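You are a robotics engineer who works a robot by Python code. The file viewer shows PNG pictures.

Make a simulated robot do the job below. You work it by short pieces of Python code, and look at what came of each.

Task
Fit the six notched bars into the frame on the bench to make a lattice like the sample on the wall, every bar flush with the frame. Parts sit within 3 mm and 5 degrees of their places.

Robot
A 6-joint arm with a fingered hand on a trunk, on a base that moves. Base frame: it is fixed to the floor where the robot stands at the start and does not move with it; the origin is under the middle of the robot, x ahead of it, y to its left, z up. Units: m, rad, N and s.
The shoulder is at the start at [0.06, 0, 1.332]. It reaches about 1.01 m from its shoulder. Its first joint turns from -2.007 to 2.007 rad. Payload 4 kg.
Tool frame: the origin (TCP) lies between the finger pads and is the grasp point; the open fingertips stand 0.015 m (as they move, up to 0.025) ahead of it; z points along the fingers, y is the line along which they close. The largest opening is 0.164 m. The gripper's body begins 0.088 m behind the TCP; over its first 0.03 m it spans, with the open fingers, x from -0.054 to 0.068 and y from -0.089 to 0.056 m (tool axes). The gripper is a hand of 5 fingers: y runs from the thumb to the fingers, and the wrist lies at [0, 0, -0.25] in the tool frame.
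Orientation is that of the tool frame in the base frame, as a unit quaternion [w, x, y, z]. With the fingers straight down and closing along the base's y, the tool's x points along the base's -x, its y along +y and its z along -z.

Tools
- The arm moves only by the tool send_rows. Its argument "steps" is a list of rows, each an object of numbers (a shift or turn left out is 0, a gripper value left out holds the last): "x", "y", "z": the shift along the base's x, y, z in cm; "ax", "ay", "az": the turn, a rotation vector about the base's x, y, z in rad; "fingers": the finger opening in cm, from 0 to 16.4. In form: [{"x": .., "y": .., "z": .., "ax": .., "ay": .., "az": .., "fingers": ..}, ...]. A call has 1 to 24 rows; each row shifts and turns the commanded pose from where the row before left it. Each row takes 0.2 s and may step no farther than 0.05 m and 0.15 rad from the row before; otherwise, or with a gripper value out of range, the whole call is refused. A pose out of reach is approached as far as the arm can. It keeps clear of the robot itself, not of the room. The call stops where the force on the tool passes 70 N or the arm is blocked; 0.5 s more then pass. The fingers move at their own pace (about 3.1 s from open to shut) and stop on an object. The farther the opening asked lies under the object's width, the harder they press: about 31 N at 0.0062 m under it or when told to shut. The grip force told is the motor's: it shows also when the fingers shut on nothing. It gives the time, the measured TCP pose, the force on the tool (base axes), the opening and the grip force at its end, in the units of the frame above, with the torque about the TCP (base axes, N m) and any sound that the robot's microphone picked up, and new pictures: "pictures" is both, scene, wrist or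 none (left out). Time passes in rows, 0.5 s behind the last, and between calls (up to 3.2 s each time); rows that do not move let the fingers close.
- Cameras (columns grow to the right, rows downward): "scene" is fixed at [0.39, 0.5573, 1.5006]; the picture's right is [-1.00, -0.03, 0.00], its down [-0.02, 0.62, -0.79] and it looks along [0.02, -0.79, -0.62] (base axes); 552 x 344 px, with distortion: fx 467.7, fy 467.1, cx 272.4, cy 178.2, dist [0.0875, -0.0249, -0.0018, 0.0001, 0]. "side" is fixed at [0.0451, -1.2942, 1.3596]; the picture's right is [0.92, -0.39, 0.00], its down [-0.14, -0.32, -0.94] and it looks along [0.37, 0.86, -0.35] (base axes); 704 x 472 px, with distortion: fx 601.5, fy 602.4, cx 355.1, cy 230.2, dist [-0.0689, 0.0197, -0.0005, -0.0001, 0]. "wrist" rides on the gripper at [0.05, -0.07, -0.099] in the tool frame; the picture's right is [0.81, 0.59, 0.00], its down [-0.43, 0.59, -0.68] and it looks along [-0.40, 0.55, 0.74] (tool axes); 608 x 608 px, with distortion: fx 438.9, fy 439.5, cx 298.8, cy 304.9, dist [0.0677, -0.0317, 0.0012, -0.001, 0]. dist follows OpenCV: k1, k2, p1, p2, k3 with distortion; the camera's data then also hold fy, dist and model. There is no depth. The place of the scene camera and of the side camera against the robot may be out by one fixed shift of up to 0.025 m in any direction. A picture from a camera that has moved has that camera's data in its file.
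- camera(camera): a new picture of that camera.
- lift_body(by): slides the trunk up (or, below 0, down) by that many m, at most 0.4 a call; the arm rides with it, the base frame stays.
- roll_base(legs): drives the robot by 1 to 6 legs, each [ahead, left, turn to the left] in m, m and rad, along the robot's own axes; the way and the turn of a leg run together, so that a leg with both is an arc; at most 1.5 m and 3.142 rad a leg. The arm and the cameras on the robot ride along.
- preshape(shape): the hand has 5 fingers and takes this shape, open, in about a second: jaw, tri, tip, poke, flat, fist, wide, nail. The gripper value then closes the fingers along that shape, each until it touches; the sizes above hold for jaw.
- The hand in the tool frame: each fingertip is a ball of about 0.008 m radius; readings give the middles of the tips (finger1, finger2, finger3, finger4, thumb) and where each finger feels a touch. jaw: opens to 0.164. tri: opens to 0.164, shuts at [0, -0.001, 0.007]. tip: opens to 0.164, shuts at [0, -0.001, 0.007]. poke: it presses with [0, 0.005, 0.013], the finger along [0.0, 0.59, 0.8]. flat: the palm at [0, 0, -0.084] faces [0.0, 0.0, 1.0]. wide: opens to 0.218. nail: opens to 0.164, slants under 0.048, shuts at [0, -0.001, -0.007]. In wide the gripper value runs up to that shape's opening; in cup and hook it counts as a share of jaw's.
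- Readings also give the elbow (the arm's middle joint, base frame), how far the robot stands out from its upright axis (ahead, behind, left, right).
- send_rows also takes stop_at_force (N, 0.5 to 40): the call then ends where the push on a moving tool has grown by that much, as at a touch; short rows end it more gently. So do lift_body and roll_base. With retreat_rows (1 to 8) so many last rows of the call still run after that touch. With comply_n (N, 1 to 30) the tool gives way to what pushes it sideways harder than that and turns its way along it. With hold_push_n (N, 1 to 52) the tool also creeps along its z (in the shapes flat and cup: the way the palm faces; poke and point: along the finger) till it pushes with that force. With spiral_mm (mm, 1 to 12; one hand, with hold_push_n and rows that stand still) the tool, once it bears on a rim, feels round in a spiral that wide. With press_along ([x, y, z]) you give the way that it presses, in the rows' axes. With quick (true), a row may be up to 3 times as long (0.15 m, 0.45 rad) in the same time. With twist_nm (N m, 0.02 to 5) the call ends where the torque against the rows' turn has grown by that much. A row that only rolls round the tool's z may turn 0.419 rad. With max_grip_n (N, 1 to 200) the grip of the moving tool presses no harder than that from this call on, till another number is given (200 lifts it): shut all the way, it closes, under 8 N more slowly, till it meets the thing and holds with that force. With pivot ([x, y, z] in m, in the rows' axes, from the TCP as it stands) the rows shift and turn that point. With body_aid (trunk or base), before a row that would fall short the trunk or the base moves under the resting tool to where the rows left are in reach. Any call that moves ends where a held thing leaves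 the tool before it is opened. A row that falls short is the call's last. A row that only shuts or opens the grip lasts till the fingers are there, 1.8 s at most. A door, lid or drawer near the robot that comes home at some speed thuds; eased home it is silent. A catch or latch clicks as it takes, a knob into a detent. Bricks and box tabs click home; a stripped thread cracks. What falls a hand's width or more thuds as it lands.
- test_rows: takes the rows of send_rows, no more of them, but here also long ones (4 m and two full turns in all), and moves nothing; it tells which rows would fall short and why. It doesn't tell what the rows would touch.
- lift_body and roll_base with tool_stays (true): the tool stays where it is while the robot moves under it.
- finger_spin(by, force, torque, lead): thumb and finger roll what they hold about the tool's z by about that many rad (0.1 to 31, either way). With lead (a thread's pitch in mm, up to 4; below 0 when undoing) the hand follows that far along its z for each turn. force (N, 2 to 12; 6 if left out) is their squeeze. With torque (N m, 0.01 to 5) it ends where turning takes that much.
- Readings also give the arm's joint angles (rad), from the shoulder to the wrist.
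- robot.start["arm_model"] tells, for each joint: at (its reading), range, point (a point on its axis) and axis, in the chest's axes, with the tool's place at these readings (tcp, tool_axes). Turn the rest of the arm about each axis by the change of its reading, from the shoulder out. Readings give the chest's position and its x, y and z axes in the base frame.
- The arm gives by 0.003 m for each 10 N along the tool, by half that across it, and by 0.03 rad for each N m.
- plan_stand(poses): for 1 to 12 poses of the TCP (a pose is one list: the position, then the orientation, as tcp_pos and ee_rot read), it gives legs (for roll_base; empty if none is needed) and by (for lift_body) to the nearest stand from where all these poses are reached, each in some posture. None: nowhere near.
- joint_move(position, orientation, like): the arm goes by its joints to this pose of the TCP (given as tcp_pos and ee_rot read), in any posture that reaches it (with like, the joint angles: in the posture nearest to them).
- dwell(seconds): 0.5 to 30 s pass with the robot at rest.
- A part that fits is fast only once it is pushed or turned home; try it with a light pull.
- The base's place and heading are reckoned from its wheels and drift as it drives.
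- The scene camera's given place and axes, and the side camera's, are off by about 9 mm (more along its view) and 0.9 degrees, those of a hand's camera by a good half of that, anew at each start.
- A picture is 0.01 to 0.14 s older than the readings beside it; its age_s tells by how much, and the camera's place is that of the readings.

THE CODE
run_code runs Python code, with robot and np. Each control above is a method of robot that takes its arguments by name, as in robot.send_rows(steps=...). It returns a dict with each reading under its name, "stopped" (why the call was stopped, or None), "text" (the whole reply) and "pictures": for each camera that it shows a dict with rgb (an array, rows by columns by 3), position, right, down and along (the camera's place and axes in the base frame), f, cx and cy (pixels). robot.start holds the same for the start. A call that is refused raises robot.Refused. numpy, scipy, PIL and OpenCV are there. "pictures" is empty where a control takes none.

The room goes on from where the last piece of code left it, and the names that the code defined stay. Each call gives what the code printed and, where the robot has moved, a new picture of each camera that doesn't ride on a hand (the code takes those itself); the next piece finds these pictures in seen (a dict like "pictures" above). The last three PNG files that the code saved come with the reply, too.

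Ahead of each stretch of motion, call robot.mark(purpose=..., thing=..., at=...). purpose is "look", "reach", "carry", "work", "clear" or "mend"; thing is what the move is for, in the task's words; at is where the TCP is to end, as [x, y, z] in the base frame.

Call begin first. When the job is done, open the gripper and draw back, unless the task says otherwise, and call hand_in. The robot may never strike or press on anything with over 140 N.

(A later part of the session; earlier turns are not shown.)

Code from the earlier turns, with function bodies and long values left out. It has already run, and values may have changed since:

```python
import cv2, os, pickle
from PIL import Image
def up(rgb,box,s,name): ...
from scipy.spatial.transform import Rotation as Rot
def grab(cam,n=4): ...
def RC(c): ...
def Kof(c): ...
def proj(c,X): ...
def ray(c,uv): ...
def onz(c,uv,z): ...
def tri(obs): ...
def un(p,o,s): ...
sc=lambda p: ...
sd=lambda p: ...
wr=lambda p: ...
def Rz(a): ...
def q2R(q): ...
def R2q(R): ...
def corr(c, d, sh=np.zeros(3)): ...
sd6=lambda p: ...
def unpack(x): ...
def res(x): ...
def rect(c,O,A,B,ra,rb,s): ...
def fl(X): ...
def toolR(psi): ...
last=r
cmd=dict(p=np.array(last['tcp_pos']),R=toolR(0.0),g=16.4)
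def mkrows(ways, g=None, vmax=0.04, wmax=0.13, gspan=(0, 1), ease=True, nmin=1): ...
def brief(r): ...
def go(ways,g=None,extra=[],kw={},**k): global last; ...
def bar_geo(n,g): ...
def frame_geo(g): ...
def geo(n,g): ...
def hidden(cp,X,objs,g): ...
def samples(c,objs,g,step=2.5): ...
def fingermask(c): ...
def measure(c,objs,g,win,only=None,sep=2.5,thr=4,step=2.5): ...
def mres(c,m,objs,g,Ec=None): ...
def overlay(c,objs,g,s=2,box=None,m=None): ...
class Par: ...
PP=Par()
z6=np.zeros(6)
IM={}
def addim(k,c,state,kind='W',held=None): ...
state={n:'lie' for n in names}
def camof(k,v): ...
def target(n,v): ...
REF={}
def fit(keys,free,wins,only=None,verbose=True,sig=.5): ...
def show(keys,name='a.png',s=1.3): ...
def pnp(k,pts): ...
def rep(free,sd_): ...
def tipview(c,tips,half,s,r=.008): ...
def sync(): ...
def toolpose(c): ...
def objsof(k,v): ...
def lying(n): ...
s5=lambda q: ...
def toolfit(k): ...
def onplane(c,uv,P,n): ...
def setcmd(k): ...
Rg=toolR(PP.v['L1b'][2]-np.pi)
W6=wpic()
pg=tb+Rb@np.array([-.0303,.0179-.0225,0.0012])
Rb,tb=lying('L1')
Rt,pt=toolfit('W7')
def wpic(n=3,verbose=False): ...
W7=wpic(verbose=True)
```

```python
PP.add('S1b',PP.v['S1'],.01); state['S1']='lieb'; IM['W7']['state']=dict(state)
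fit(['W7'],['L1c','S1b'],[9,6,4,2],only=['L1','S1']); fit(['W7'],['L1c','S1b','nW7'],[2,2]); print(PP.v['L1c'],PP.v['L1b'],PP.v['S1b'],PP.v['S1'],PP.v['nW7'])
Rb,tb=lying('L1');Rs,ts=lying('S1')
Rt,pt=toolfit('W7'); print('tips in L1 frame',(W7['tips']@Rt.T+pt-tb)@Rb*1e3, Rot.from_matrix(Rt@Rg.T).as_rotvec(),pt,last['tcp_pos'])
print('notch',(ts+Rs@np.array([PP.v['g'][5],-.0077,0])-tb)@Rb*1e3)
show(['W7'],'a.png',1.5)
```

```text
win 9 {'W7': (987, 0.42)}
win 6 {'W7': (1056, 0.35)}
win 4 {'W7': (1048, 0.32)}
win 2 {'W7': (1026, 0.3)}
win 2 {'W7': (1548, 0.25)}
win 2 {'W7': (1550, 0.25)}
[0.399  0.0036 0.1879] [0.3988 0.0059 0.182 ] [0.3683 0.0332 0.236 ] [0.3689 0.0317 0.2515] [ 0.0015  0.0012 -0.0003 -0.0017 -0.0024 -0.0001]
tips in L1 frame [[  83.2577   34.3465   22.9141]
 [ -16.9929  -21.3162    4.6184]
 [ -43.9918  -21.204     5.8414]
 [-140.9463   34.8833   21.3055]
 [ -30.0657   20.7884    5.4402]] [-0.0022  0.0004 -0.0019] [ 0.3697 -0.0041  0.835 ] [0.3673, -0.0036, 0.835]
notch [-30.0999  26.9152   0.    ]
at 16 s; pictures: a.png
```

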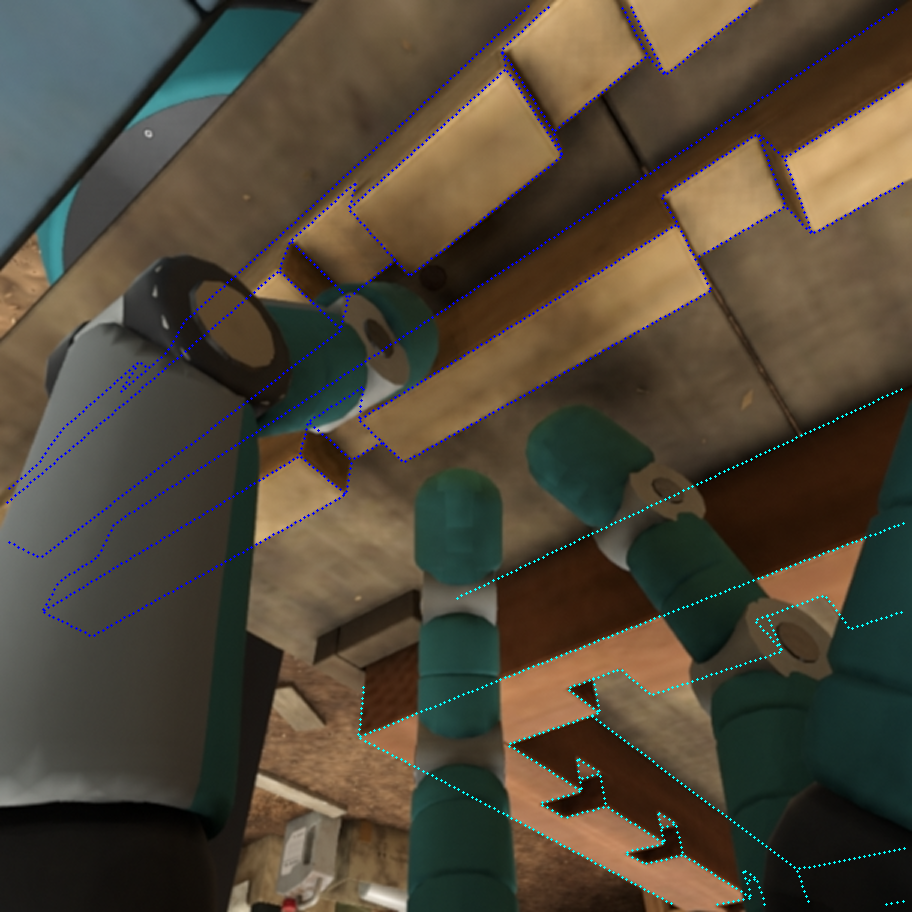

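```python
setcmd('W7')
Rg=toolR(PP.v['L1c'][2]-np.pi)
pg=tb+Rb@np.array([-.0303,.0188-.0229,0.0008])
robot.mark(purpose='reach',thing='long bar with three upward notches',at=[float(x) for x in pg])
go([(pg+[0,0,.0075],Rg),(pg,Rg)],vmax=.004,kw=dict(stop_at_force=3))
if not last['stopped']:
    last=robot.send_rows(steps=[{'fingers':0},{}],max_grip_n=8); cmd['g']=0; brief(last)
print(last['fingertips'])
W8=wpic(); print(W8['still']); addim('W8',W8,state); fit(['W8'],['nW8'],[6,4,2],only=['F']); print(PP.v['nW8'])
show(['W8'],'a.png',1.8)
```

```text
t 16.8 stop None tcp [0.3681, -0.0052, 0.8242] err mm [-1.9  0.9  0.5] rot err [-0.005  0.006 -0.004] F [-0.1, 0.4, -0.1] T [0.0, 0.02, -0.01] gap 0.0301 grip 0.1 q [-0.714, 1.028, 0.0, 2.197, 0.002, -0.079, 2.096] chest z 1.3324
    {"joints allow a turn about the tool's z of": [1.047, -5.236]}
t 18.7 stop None tcp [0.3699, -0.0042, 0.8246] err mm [-0.1  1.9  0.9] rot err [-0.     0.004 -0.004] F [-0.6, -1.4, 5.0] T [0.17, 0.07, -0.13] gap 0.0143 grip 7.7 q [-0.712, 1.023, 0.0, 2.199, -0.026, -0.08, 2.124] chest z 1.3308
    {'mean force': [0.11, 0.05, 1.05], 'touch': [[0.1048, -0.0376, 0.0007], [0.0069, 0.0062, 0.0072], [-0.0078, 0.0056, 0.0064], [-0.1059, -0.0352, 0.0022], [-0.0005, -0.0094, 0.0053]], "joints allow a turn about the tool's z of": [1.047, -5.236]}
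[[0.1044, -0.0346, -0.0042], [0.0073, 0.0112, 0.0069], [-0.0074, 0.0121, 0.0051], [-0.1058, -0.0357, -0.0041], [0.0002, -0.0163, 0.0068]]
(5, 0.061)
win 6 {'W8': (434, 0.27)}
win 4 {'W8': (428, 0.25)}
win 2 {'W8': (420, 0.26)}
[ 0.0012 -0.0002 -0.     -0.0032 -0.0022  0.0004]
at 19 s; pictures: scene, side, a.png
```

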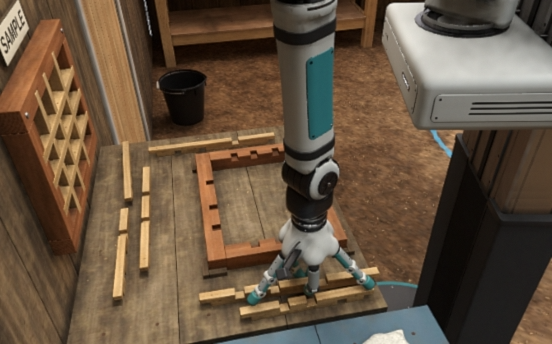

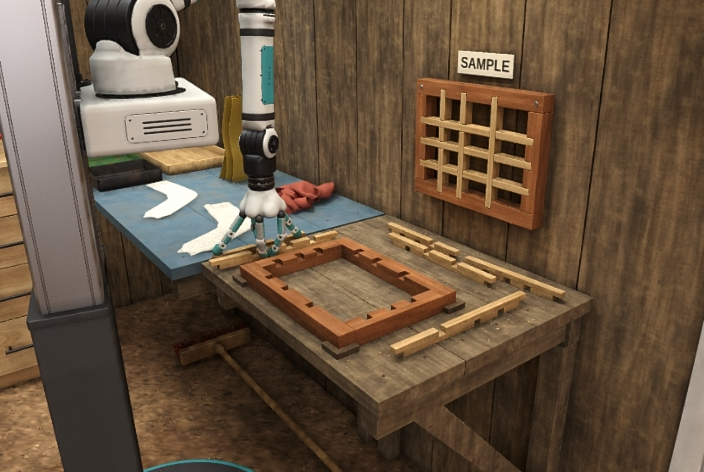

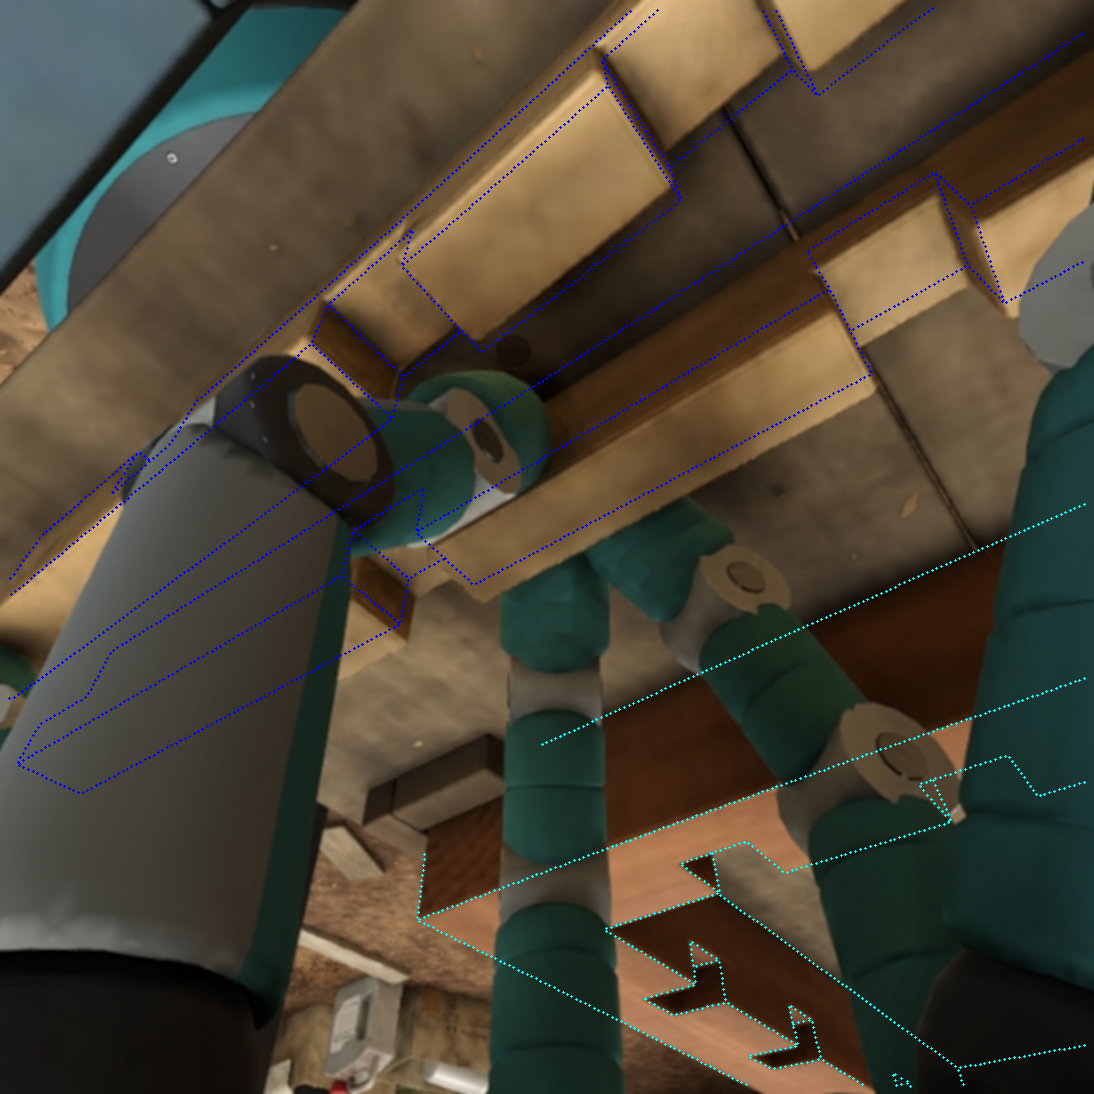

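```python
def addheld(key,R,t,sig=(.004,.05)):
    REF[key]=(R,t); PP.add(key,z6,[sig[0]]*3+[sig[1]]*3)
def heldpose(key):
    d=PP.v[key]; return Rot.from_rotvec(d[3:6]).as_matrix()@REF[key][0],REF[key][1]+d[:3]
Rb,tb=lying('L1'); addheld('h8',Rb,tb+Rb@np.array([0,-.0025,0]),(.002,.02)); IM['W8']['state']['L1']='h8'
fit(['W8'],['h8'],[9,6,4,2,2],only=['L1']); print(PP.v['h8'])
Rt,pt=toolfit('W8'); Rh,th_=heldpose('h8'); INH=(Rt.T@Rh,(th_-pt)@Rt); print(INH)
def toolfor(Rw,tw):
    R=Rw@INH[0].T; return tw-R@INH[1],R
state['L1']=None
setcmd('W8')
RT,TT=target('L1',PP.v)
pe,Re=toolfor(RT,TT+[0,0,.031]); pf,_=toolfor(RT,TT)
robot.mark(purpose='carry',thing='long bar with three upward notches',at=[float(x) for x in pf])
Rm=Rot.from_rotvec(Rot.from_matrix(Re@cmd['R'].T).as_rotvec()*.9).as_matrix()@cmd['R']
p1=cmd['p']+[0,0,.02]; p2=cmd['p']+[0,-.012,.055]
go([(p1,cmd['R']),(p2,cmd['R']),(pe+[0,.015,.02],Rm),(pe,Re)],vmax=.03)
print(last['fingertips'])
cnt=[9]
def look(n,fixed=True,wins=(9,6,4,2,2),view=True):
    global INH
    i=cnt[0]; cnt[0]+=1; w=wpic(); ks=['W%d'%i]; hk='h%d'%i
    st=dict(state); st[n]=hk; Rt,pt=toolpose(w); addheld(hk,Rt@INH[0],pt+Rt@INH[1])
    addim(ks[0],w,st); PP.pr['n'+ks[0]]=(z6,np.array([.001]*3+[.003]*3))
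    fit(ks,['n'+ks[0]],[8,5,3],only=['F'],verbose=False)
    Rt,pt=toolfit(ks[0]); addheld(hk,Rt@INH[0],pt+Rt@INH[1],(.002,.03))
    sd1=fit(ks,[hk],wins,only=[n],verbose=False)
    RT,TT=target(n,PP.v)
    def tell(tag,sd1):
        Rh,th=heldpose(hk); L=PP.v['g'][13 if n[0]=='L' else 14]/2-.009
        e=[((th+Rh@np.array([a,0,0]))-TT)@RT-[a,0,0] for a in(-L,L)]
        print(tag,'ends (along,side,up) mm',np.round(e[0]*1e3,2),np.round(e[1]*1e3,2),'rot',np.round(Rot.from_matrix(RT.T@Rh).as_rotvec(),4),'sd',np.round(sd1[hk]*1e3,2))
    tell('wrist',sd1)
    if fixed:
        for cam,k in(('scene','S'),('side','D')):
            c=grab(cam,4); addim(k+str(i),c,st,k); del c['fm']; c['fm']=fingermask(c); ks.append(k+str(i))
        sd1=fit(ks,[hk,'n'+ks[0]],[3,2,2],only=[n,'F'],verbose=False); fit(ks,[hk,'n'+ks[0]],[1.5],only=[n,'F']); tell('all  ',sd1)
    Rt,pt=toolfit(ks[0]); Rh,th=heldpose(hk); INH=(Rt.T@Rh,(th-pt)@Rt)
    print('still',w['still'],'n',np.round(PP.v['n'+ks[0]]*1e3,1),'in hand t',np.round(INH[1]*1e3,1),'R',np.round(INH[0][:,0],4),np.round(INH[0][:,2],4))
    setcmd(ks[0])
    if view:
        show([ks[0]],'a.png',1.6)
        if fixed:
            Image.fromarray(np.hstack([overlay(camof(ks[1],PP.v),objsof(ks[1],PP.v),PP.v['g'],4,(180,120,360,290)),overlay(camof(ks[2],PP.v),objsof(ks[2],PP.v),PP.v['g'],4,(225,190,475,360))])).save('b.png')
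    return ks
ks=look('L1')
```

```text
win 9 {'W8': (548, 0.24)}
win 6 {'W8': (500, 0.26)}
win 4 {'W8': (496, 0.29)}
win 2 {'W8': (496, 0.29)}
win 2 {'W8': (495, 0.3)}
[-0.0004 -0.0002  0.0014 -0.0082  0.0123  0.0073]
(array([[ 0.9999, -0.0077,  0.0094],
       [-0.0077, -1.    , -0.005 ],
       [ 0.0095,  0.0049, -0.9999]]), array([ 0.03  , -0.0017,  0.0004]))
t 22.4 stop None tcp [0.4111, -0.2939, 0.8657] err mm [-1.5  0.6 -0.2] rot err [0.    0.007 0.004] F [-0.4, 0.3, -0.3] T [-0.02, -0.01, 0.02] gap 0.0134 grip 8.3 q [0.255, 0.899, 0.0, 2.337, -0.089, -0.08, -0.394] chest z 1.3313
    {'touch': [None, [0.0085, 0.0043, 0.0065], [-0.0091, 0.0046, 0.0062], None, [-0.0005, -0.0104, 0.0071]], "joints allow a turn about the tool's z of": [3.491, -2.618]}
[[0.0941, -0.0296, 0.0046], [0.0078, 0.0103, 0.0072], [-0.0093, 0.0111, 0.0056], [-0.0939, -0.0311, 0.0043], [0.0002, -0.0163, 0.0068]]
wrist ends (along,side,up) mm [ 1.8   1.99 36.86] [ 1.2   4.19 17.45] rot [-0.0181  0.0613  0.0075] sd [0.07 0.06 0.12 2.64 2.87 1.56]
win 1.5 {'W9': (1119, 0.2), 'S9': (318, 0.12), 'D9': (416, 0.13)}
all   ends (along,side,up) mm [ 1.76  1.78 36.69] [ 1.18  4.49 17.72] rot [-0.0179  0.0599  0.0091] sd [0.07 0.07 0.14 1.82 2.82 1.13]
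still (4, 0.025) n [-0.6  1.2 -0.4 -1.8  2.3  0.1] in hand t [30.3 -2.9  2.5] R [ 0.9972 -0.0123  0.0734] [ 0.073  -0.0308 -0.9969]
at 22 s; pictures: scene, side, a.png, b.png
```

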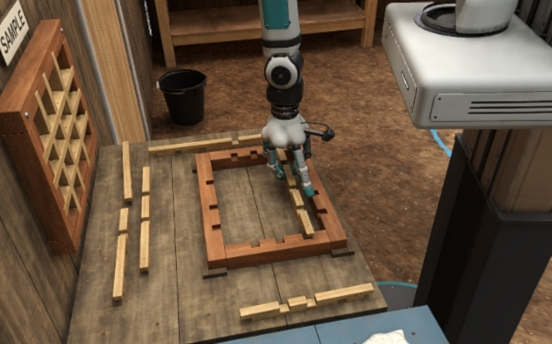

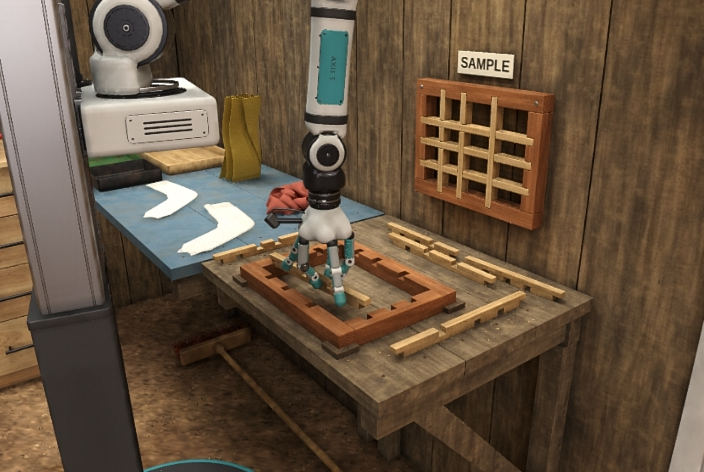

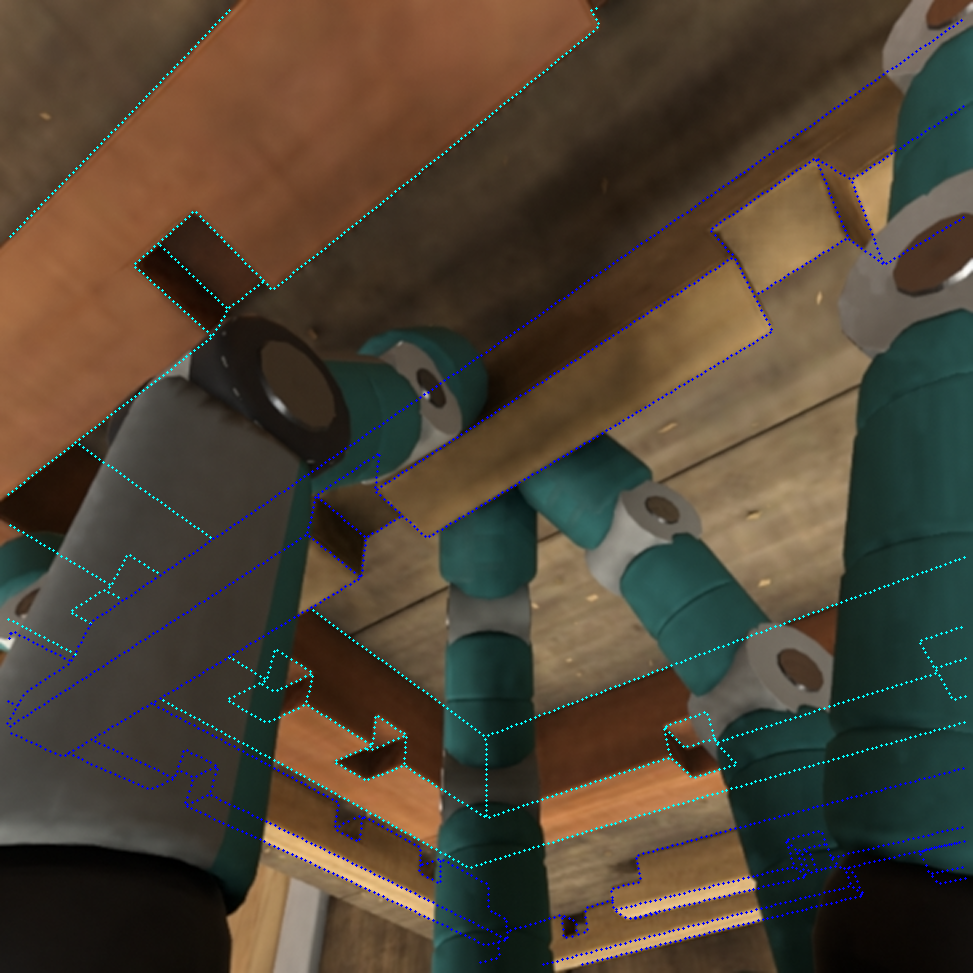

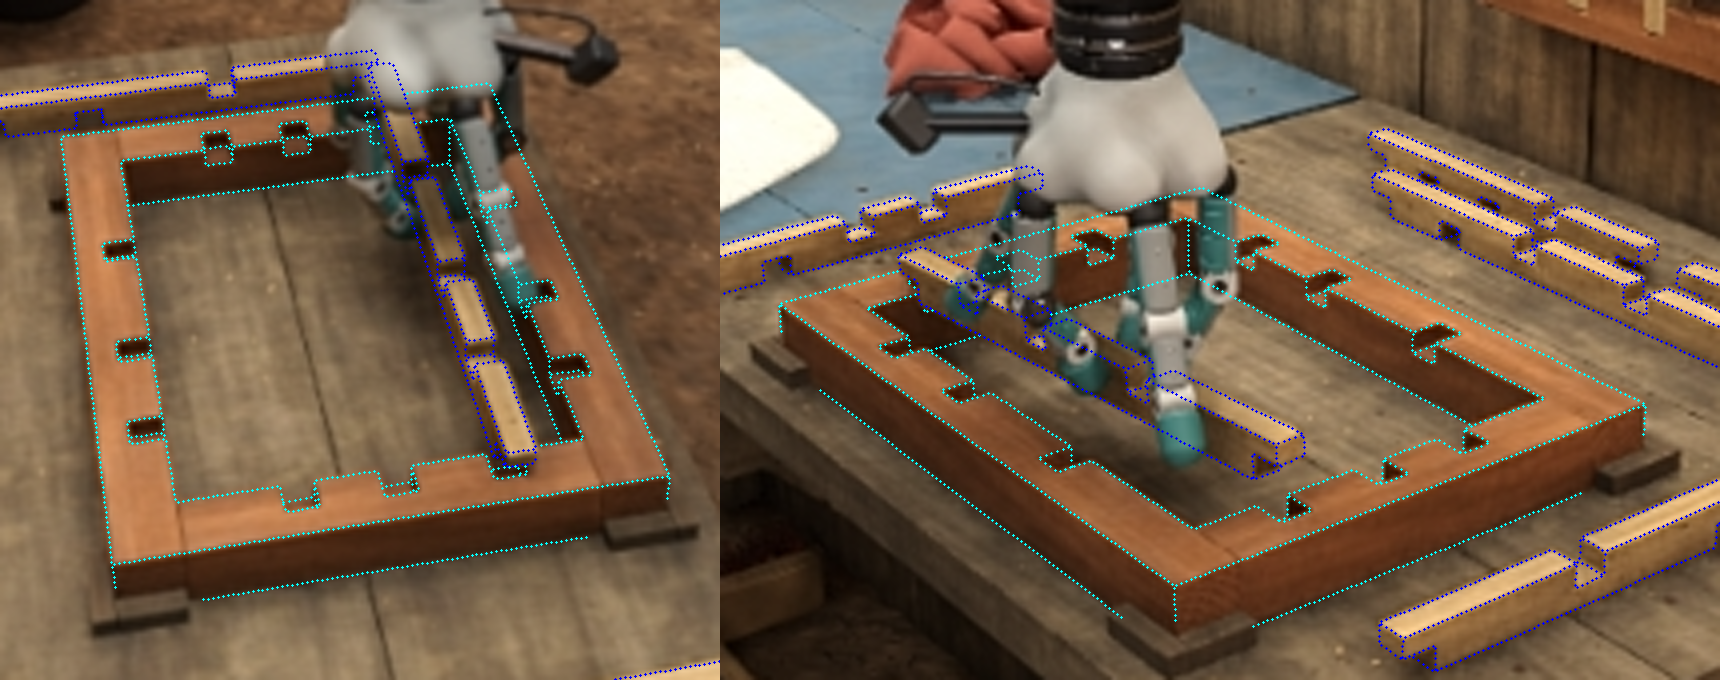

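```python
RT,TT=target('L1',PP.v)
pe,Re=toolfor(RT,TT+[0,0,.0255])
go([(pe,Re)],nmin=3,kw=dict(stop_at_force=4))
print(last['fingertips'])
ks=look('L1')
```

```text
t 23.8 stop None tcp [0.413, -0.2947, 0.8625] err mm [-0.8 -0.   2. ] rot err [-0.015 -0.016 -0.002] F [1.0, -0.6, -0.7] T [-0.07, -0.01, 0.03] gap 0.013 grip 8.2 q [0.283, 0.904, 0.0, 2.311, -0.885, -0.051, 0.384] chest z 1.3313
    {'touch': [None, [0.0079, 0.0048, 0.0074], [-0.0089, 0.005, 0.006], None, [0.0002, -0.011, 0.0071]], "joints allow a turn about the tool's z of": [2.793, -3.84]}
[[0.0941, -0.0296, 0.0046], [0.0078, 0.0103, 0.0072], [-0.0093, 0.0111, 0.0056], [-0.0939, -0.0311, 0.0043], [0.0002, -0.0163, 0.0068]]
wrist ends (along,side,up) mm [ 0.69  1.64 30.76] [ 0.58 -2.07 23.59] rot [ 0.0003  0.0227 -0.0117] sd [0.07 0.08 0.14 3.13 3.12 1.86]
win 1.5 {'W10': (1122, 0.21), 'S10': (318, 0.12), 'D10': (394, 0.13)}
all   ends (along,side,up) mm [ 0.24  0.47 28.93] [ 0.22 -0.34 25.89] rot [-0.0001  0.0096 -0.0026] sd [0.07 0.1  0.18 1.9  2.88 1.18]
still (4, 0.031) n [ 1.1  1.1 -1.1 -0.9  0.1  0.5] in hand t [30.2 -2.7  2.3] R [ 0.9979 -0.0099  0.0633] [ 0.0631 -0.022  -0.9978]
at 24 s; pictures: scene, side, a.png, b.png
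```

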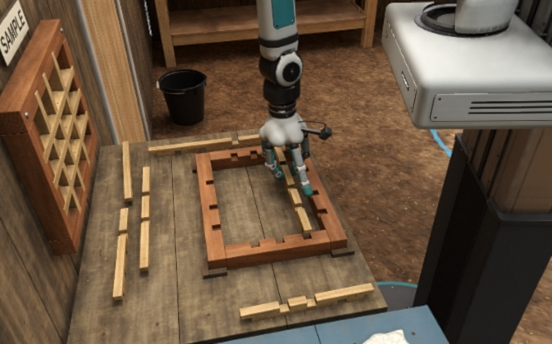

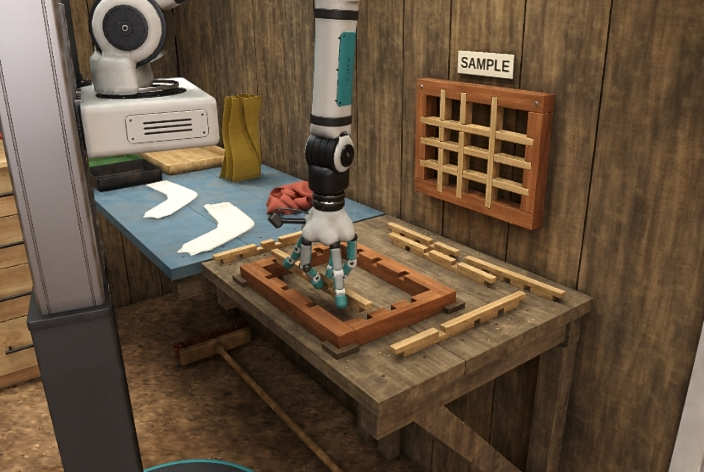

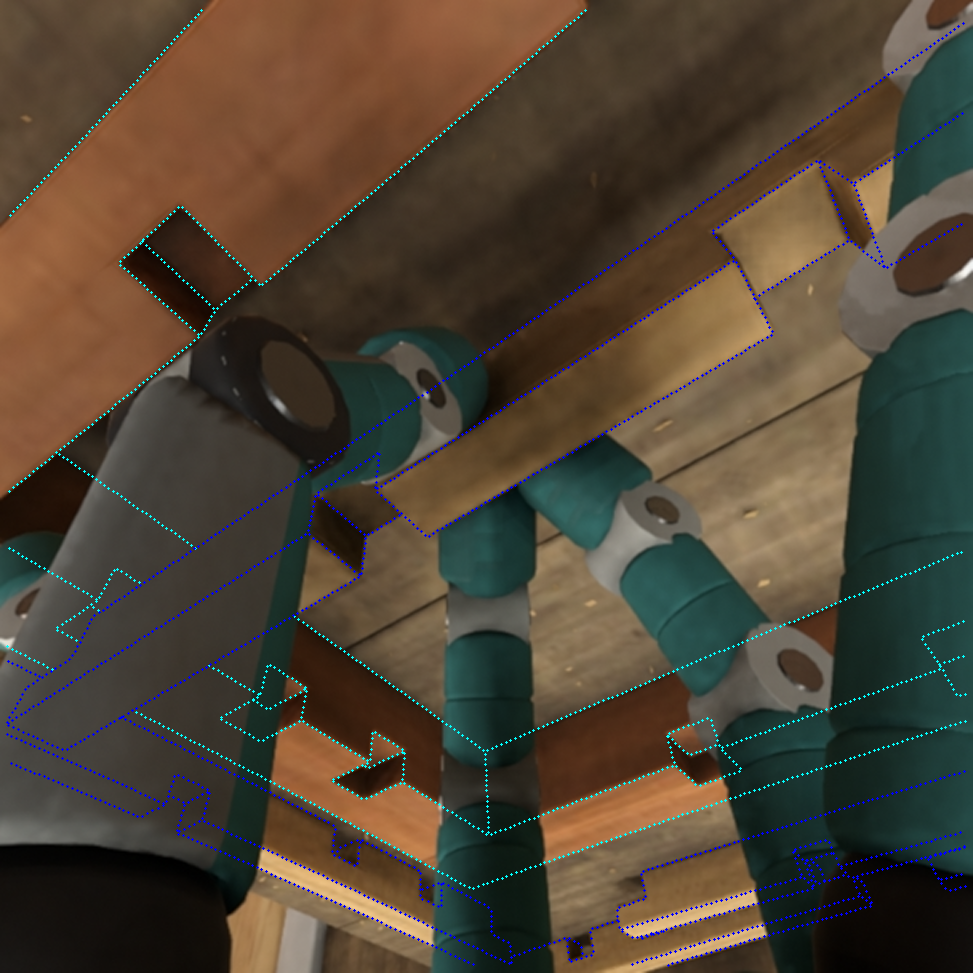

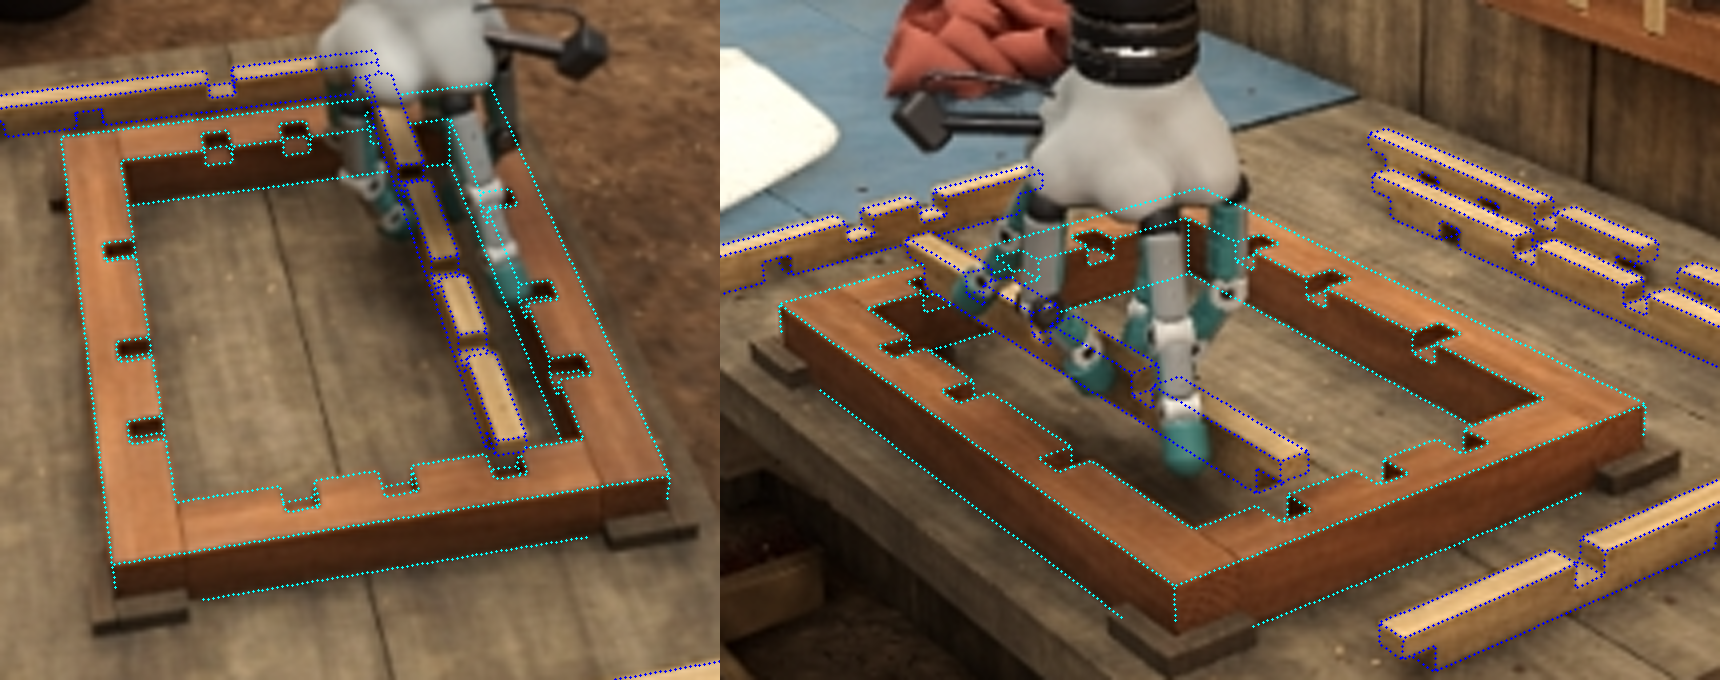

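```python
pe,Re=toolfor(RT,TT+[0,0,.0135])
Re=Rot.from_rotvec(Rot.from_matrix(Re@cmd['R'].T).as_rotvec()*.5).as_matrix()@cmd['R']
go([(pe,Re)],vmax=.004,kw=dict(stop_at_force=3))
ks=look('L1')
```

```text
t 25.6 stop None tcp [0.4137, -0.2951, 0.849] err mm [ 0.1 -0.5  0.4] rot err [ 0.005 -0.001 -0.   ] F [-0.7, -0.1, -1.0] T [-0.03, 0.02, 0.02] gap 0.013 grip 8.5 q [0.288, 0.953, 0.0, 2.279, -0.819, -0.065, 0.311] chest z 1.3313
    {'touch': [None, [0.0087, 0.0044, 0.007], [-0.0088, 0.0056, 0.0063], None, [-0.0005, -0.0114, 0.0071]], "joints allow a turn about the tool's z of": [2.967, -3.491]}
wrist ends (along,side,up) mm [ 0.44  1.48 14.  ] [ 0.39 -2.14 10.14] rot [-0.0007  0.0122 -0.0114] sd [0.07 0.07 0.13 3.02 2.71 1.75]
win 1.5 {'W11': (1034, 0.21), 'S11': (304, 0.12), 'D11': (390, 0.12)}
all   ends (along,side,up) mm [ 0.14  0.51 12.5 ] [ 0.14 -0.74 12.23] rot [-0.0022  0.0008 -0.0039] sd [0.06 0.07 0.12 1.88 2.7  1.19]
still (4, 0.043) n [ 0.9 -0.8 -0.1 -0.7  1.6 -1.3] in hand t [30.2 -2.7  2.4] R [ 0.9979 -0.0088  0.0646] [ 0.0644 -0.023  -0.9977]
at 26 s; pictures: scene, side, a.png, b.png
```

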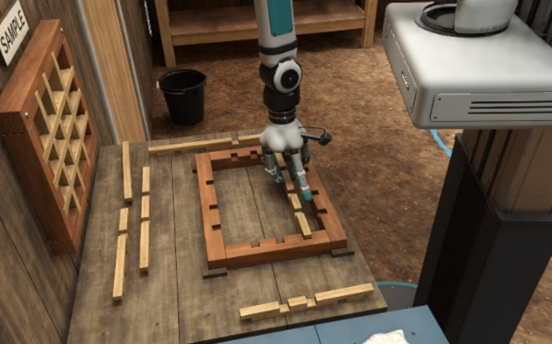

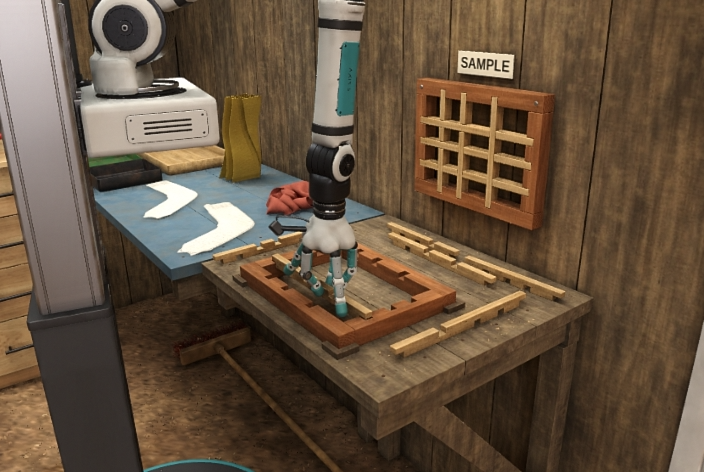

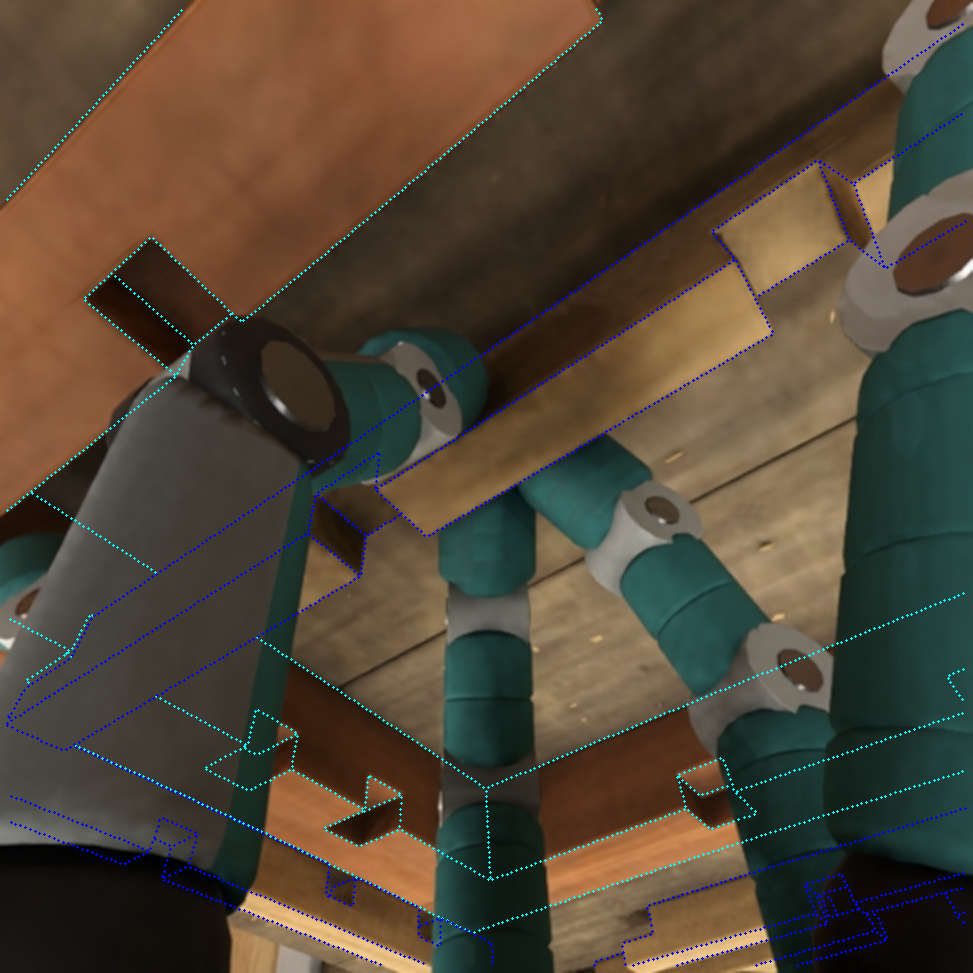

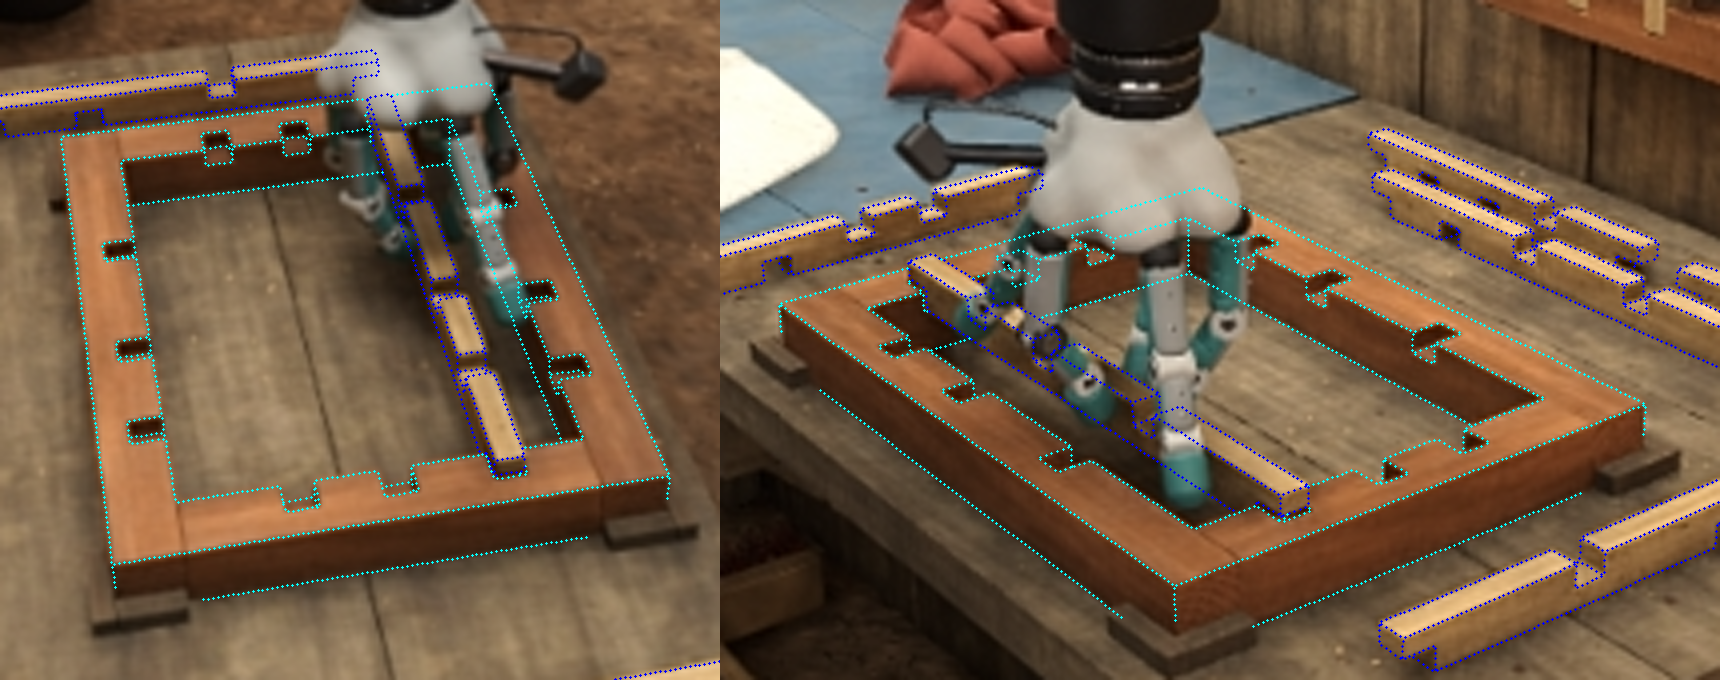

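```python
pe,Re=toolfor(RT,TT+[0,0,-.002])
Re=Rot.from_rotvec(Rot.from_matrix(Re@cmd['R'].T).as_rotvec()*.6).as_matrix()@cmd['R']
go([(pe+[0,0,.013],Re),(pe,Re)],vmax=.003,kw=dict(stop_at_force=4))
ks=look('L1')
```

```text
t 27.2 stop stopped in row 5: the force on the tool changed by as much as was asked; the commanded pose now lies on the row's line, as far along as the tool got tcp [0.4141, -0.2954, 0.8399] err mm [ 0.5 -0.8  6.7] rot err [ 0.001 -0.001 -0.001] F [1.2, -0.7, 0.5] T [-0.01, 0.01, 0.03] gap 0.0129 grip 7.6 q [0.288, 0.977, 0.0, 2.264, -0.754, -0.07, 0.246] chest z 1.3312
    {'touch': [None, [0.0083, 0.0053, 0.0078], [-0.0086, 0.0048, 0.0072], None, [0.0006, -0.011, 0.007]], "joints allow a turn about the tool's z of": [2.967, -3.316], 'stopped in row 5': "the force on the tool changed by as much as was asked; the commanded pose now lies on the row's line, as far along as the tool got"}
t: 27.2
tcp_pos: [0.4141, -0.2954, 0.8399]
ee_rot: [-0.032, 0.625, 0.78, 0.012]
wrist_force: [1.2, -0.7, 0.5]
wrist_torque: [-0.01, 0.01, 0.03]
finger_gap: 0.0129
grasp_force: 7.6
shape: tri
fingertips: [[0.0941, -0.0296, 0.0046], [0.0078, 0.0103, 0.0072], [-0.0087, 0.0107, 0.0071], [-0.0939, -0.0311, 0.0043], [0.0002, -0.0163, 0.0068]]
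touch: [-, [0.0083, 0.0053, 0.0078], [-0.0086, 0.0048, 0.0072], -, [0.0006, -0.011, 0.007]]
joint angles: [0.288, 0.977, 0.0, 2.264, -0.754, -0.07, 0.246]
elbow: [0.4215, -0.3133, 1.495]
joints allow a turn about the tool's z of: [2.967, -3.316]
trunk travel left (down, up): [-0.86, 0.13]
robot x, y, heading: [0.061, -0.2231, 0.002]
stands out: [0.449, 0.333, 0.312, 0.313]
chest position: [0.0637, -0.2214, 1.3312]
chest axes: [[1.0, 0.0013, -0.0014], [-0.0013, 1.0, -0.0002], [0.0014, 0.0002, 1.0]]
stopped in row 5: the force on the tool changed by as much as was asked; the commanded pose now lies on the row's line, as far along as the tool got
wrist ends (along,side,up) mm [-0.02  0.67  1.12] [-0.19 -3.04 10.84] rot [-0.003  -0.0307 -0.0118] sd [0.08 0.07 0.14 3.05 2.78 1.77]
win 1.5 {'W12': (1060, 0.18), 'S12': (302, 0.12), 'D12': (386, 0.12)}
all   ends (along,side,up) mm [-0.14  0.07  0.19] [-0.38 -2.05 12.35] rot [-0.0042 -0.0384 -0.0068] sd [0.07 0.07 0.12 1.99 2.79 1.22]
still (4, 0.046) n [ 0.8  0.8 -0.5 -0.5  1.2 -0.8] in hand t [29.9 -2.5  1. ] R [ 0.9996 -0.0059  0.0269] [ 0.0268 -0.0256 -0.9993]
at 27 s; pictures: scene, side, a.png, b.png
```

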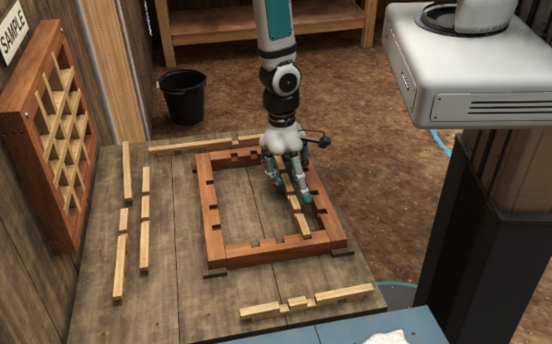

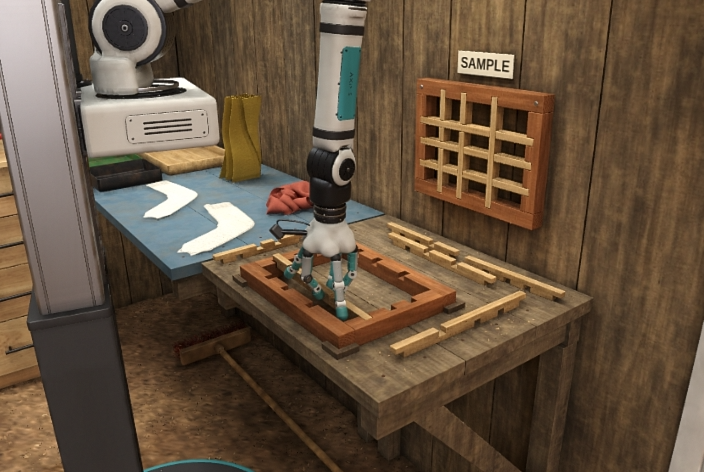

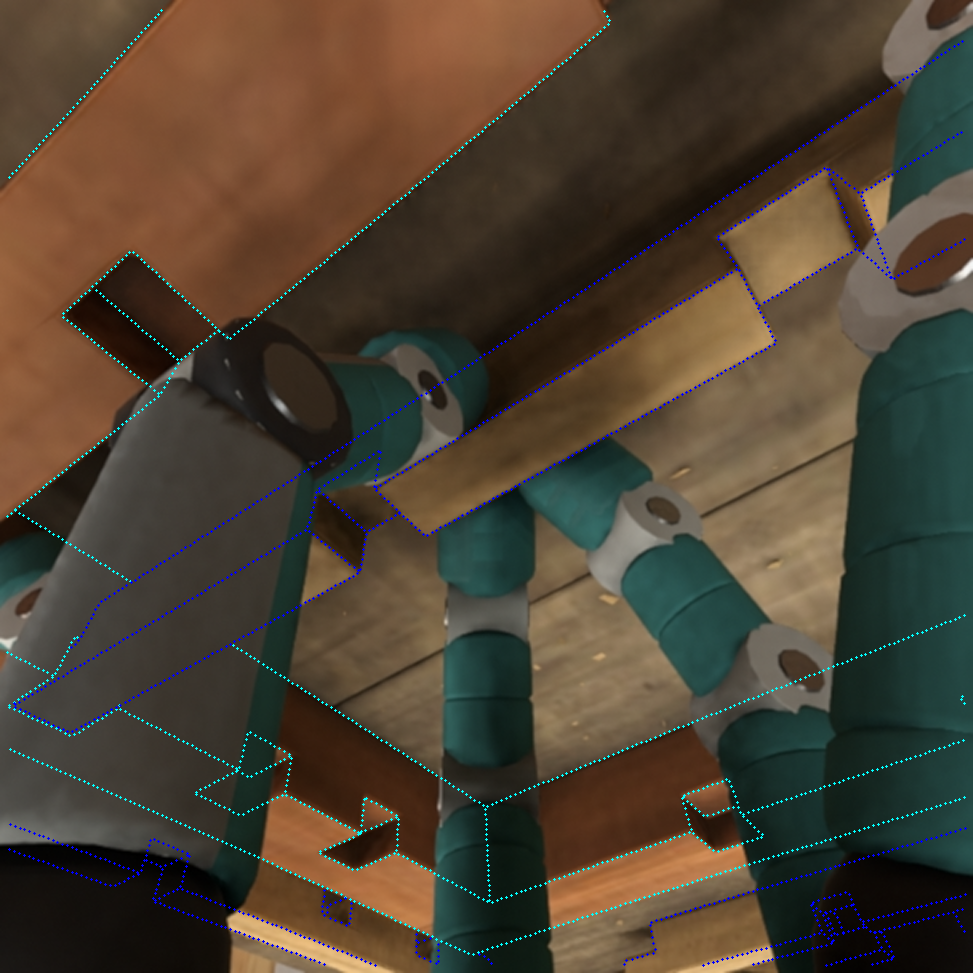

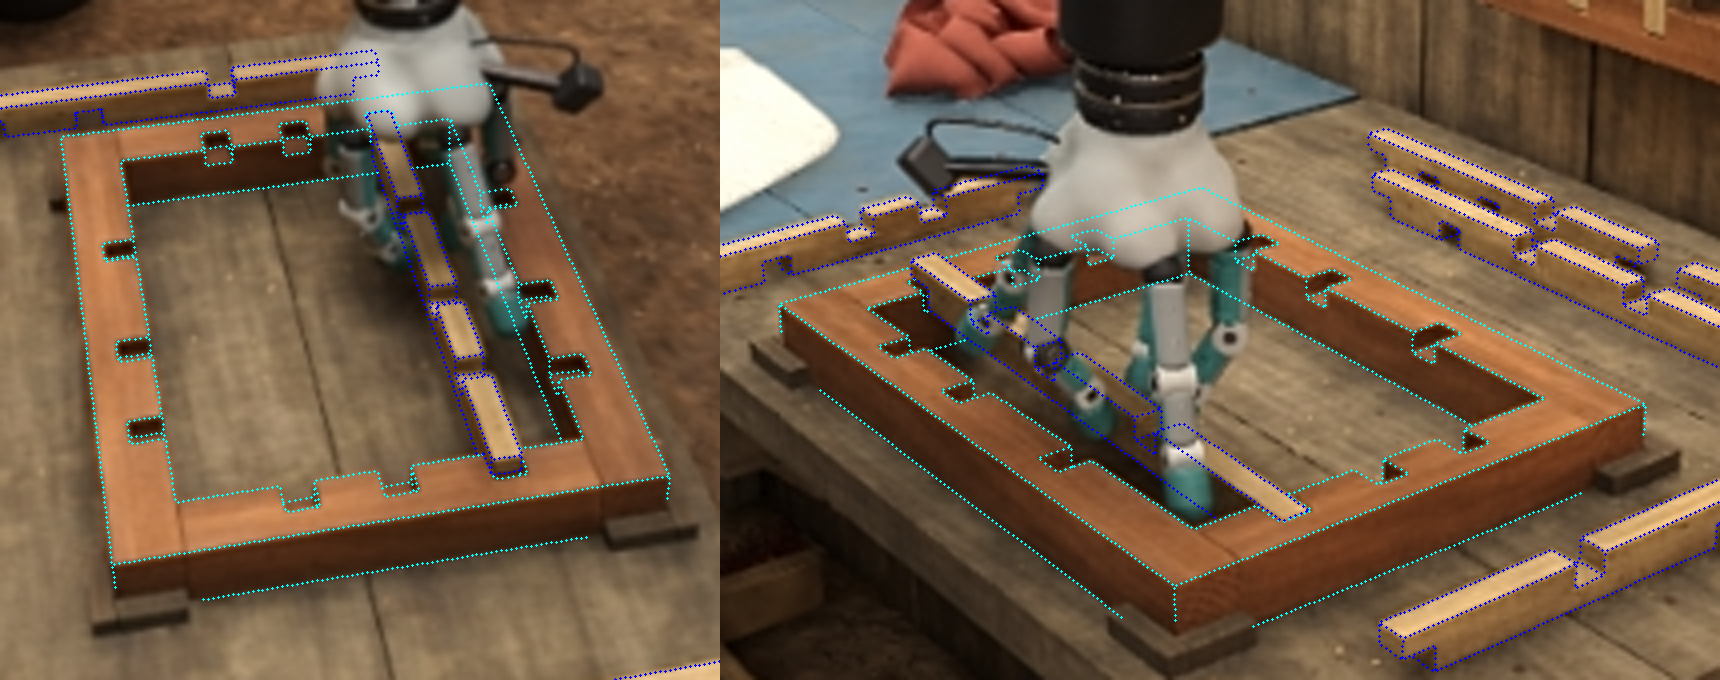

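```python
def about(P,rv):
    R=Rot.from_rotvec(rv).as_matrix(); return P+R@(cmd['p']-P),R@cmd['R']
piv=TT+RT@np.array([-.158,0,-.01])
p1,R1=about(piv,[0,0,.0085])
Rp=Rot.from_rotvec(RT[:,1]*.022).as_matrix(); p2,R2=piv+Rp@(p1-piv),Rp@R1
go([(p1,R1)],nmin=2,extra=[{}],kw=dict(stop_at_force=5))
ks=look('L1')
```

```text
t 28.1 stop None tcp [0.413, -0.295, 0.8393] err mm [-0.2 -0.4 -0.8] rot err [-0.    -0.001  0.   ] F [1.4, -1.5, 2.0] T [-0.01, 0.01, 0.02] gap 0.0129 grip 8.7 q [0.288, 0.979, 0.0, 2.264, -0.742, -0.07, 0.225] chest z 1.3313
    {'touch': [None, [0.0073, 0.0067, 0.0062], [-0.009, 0.0047, 0.007], None, [-0.0006, -0.01, 0.0066]], "joints allow a turn about the tool's z of": [2.967, -3.316]}
wrist ends (along,side,up) mm [0.14 1.74 1.98] [ 0.   -4.    9.21] rot [-0.     -0.0229 -0.0182] sd [0.08 0.08 0.14 3.18 2.93 1.89]
win 1.5 {'W13': (1052, 0.21), 'S13': (300, 0.12), 'D13': (380, 0.13)}
all   ends (along,side,up) mm [-0.11  0.56  0.08] [-0.36 -2.   12.39] rot [-0.0012 -0.0389 -0.0081] sd [0.07 0.07 0.13 2.02 2.98 1.27]
still (4, 0.052) n [ 0.8 -0.2 -0.1 -2.6  1.5 -0.4] in hand t [29.9 -1.9  0.9] R [0.9996 0.0034 0.0263] [ 0.0264 -0.0234 -0.9994]
at 28 s; pictures: scene, side, a.png, b.png
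```

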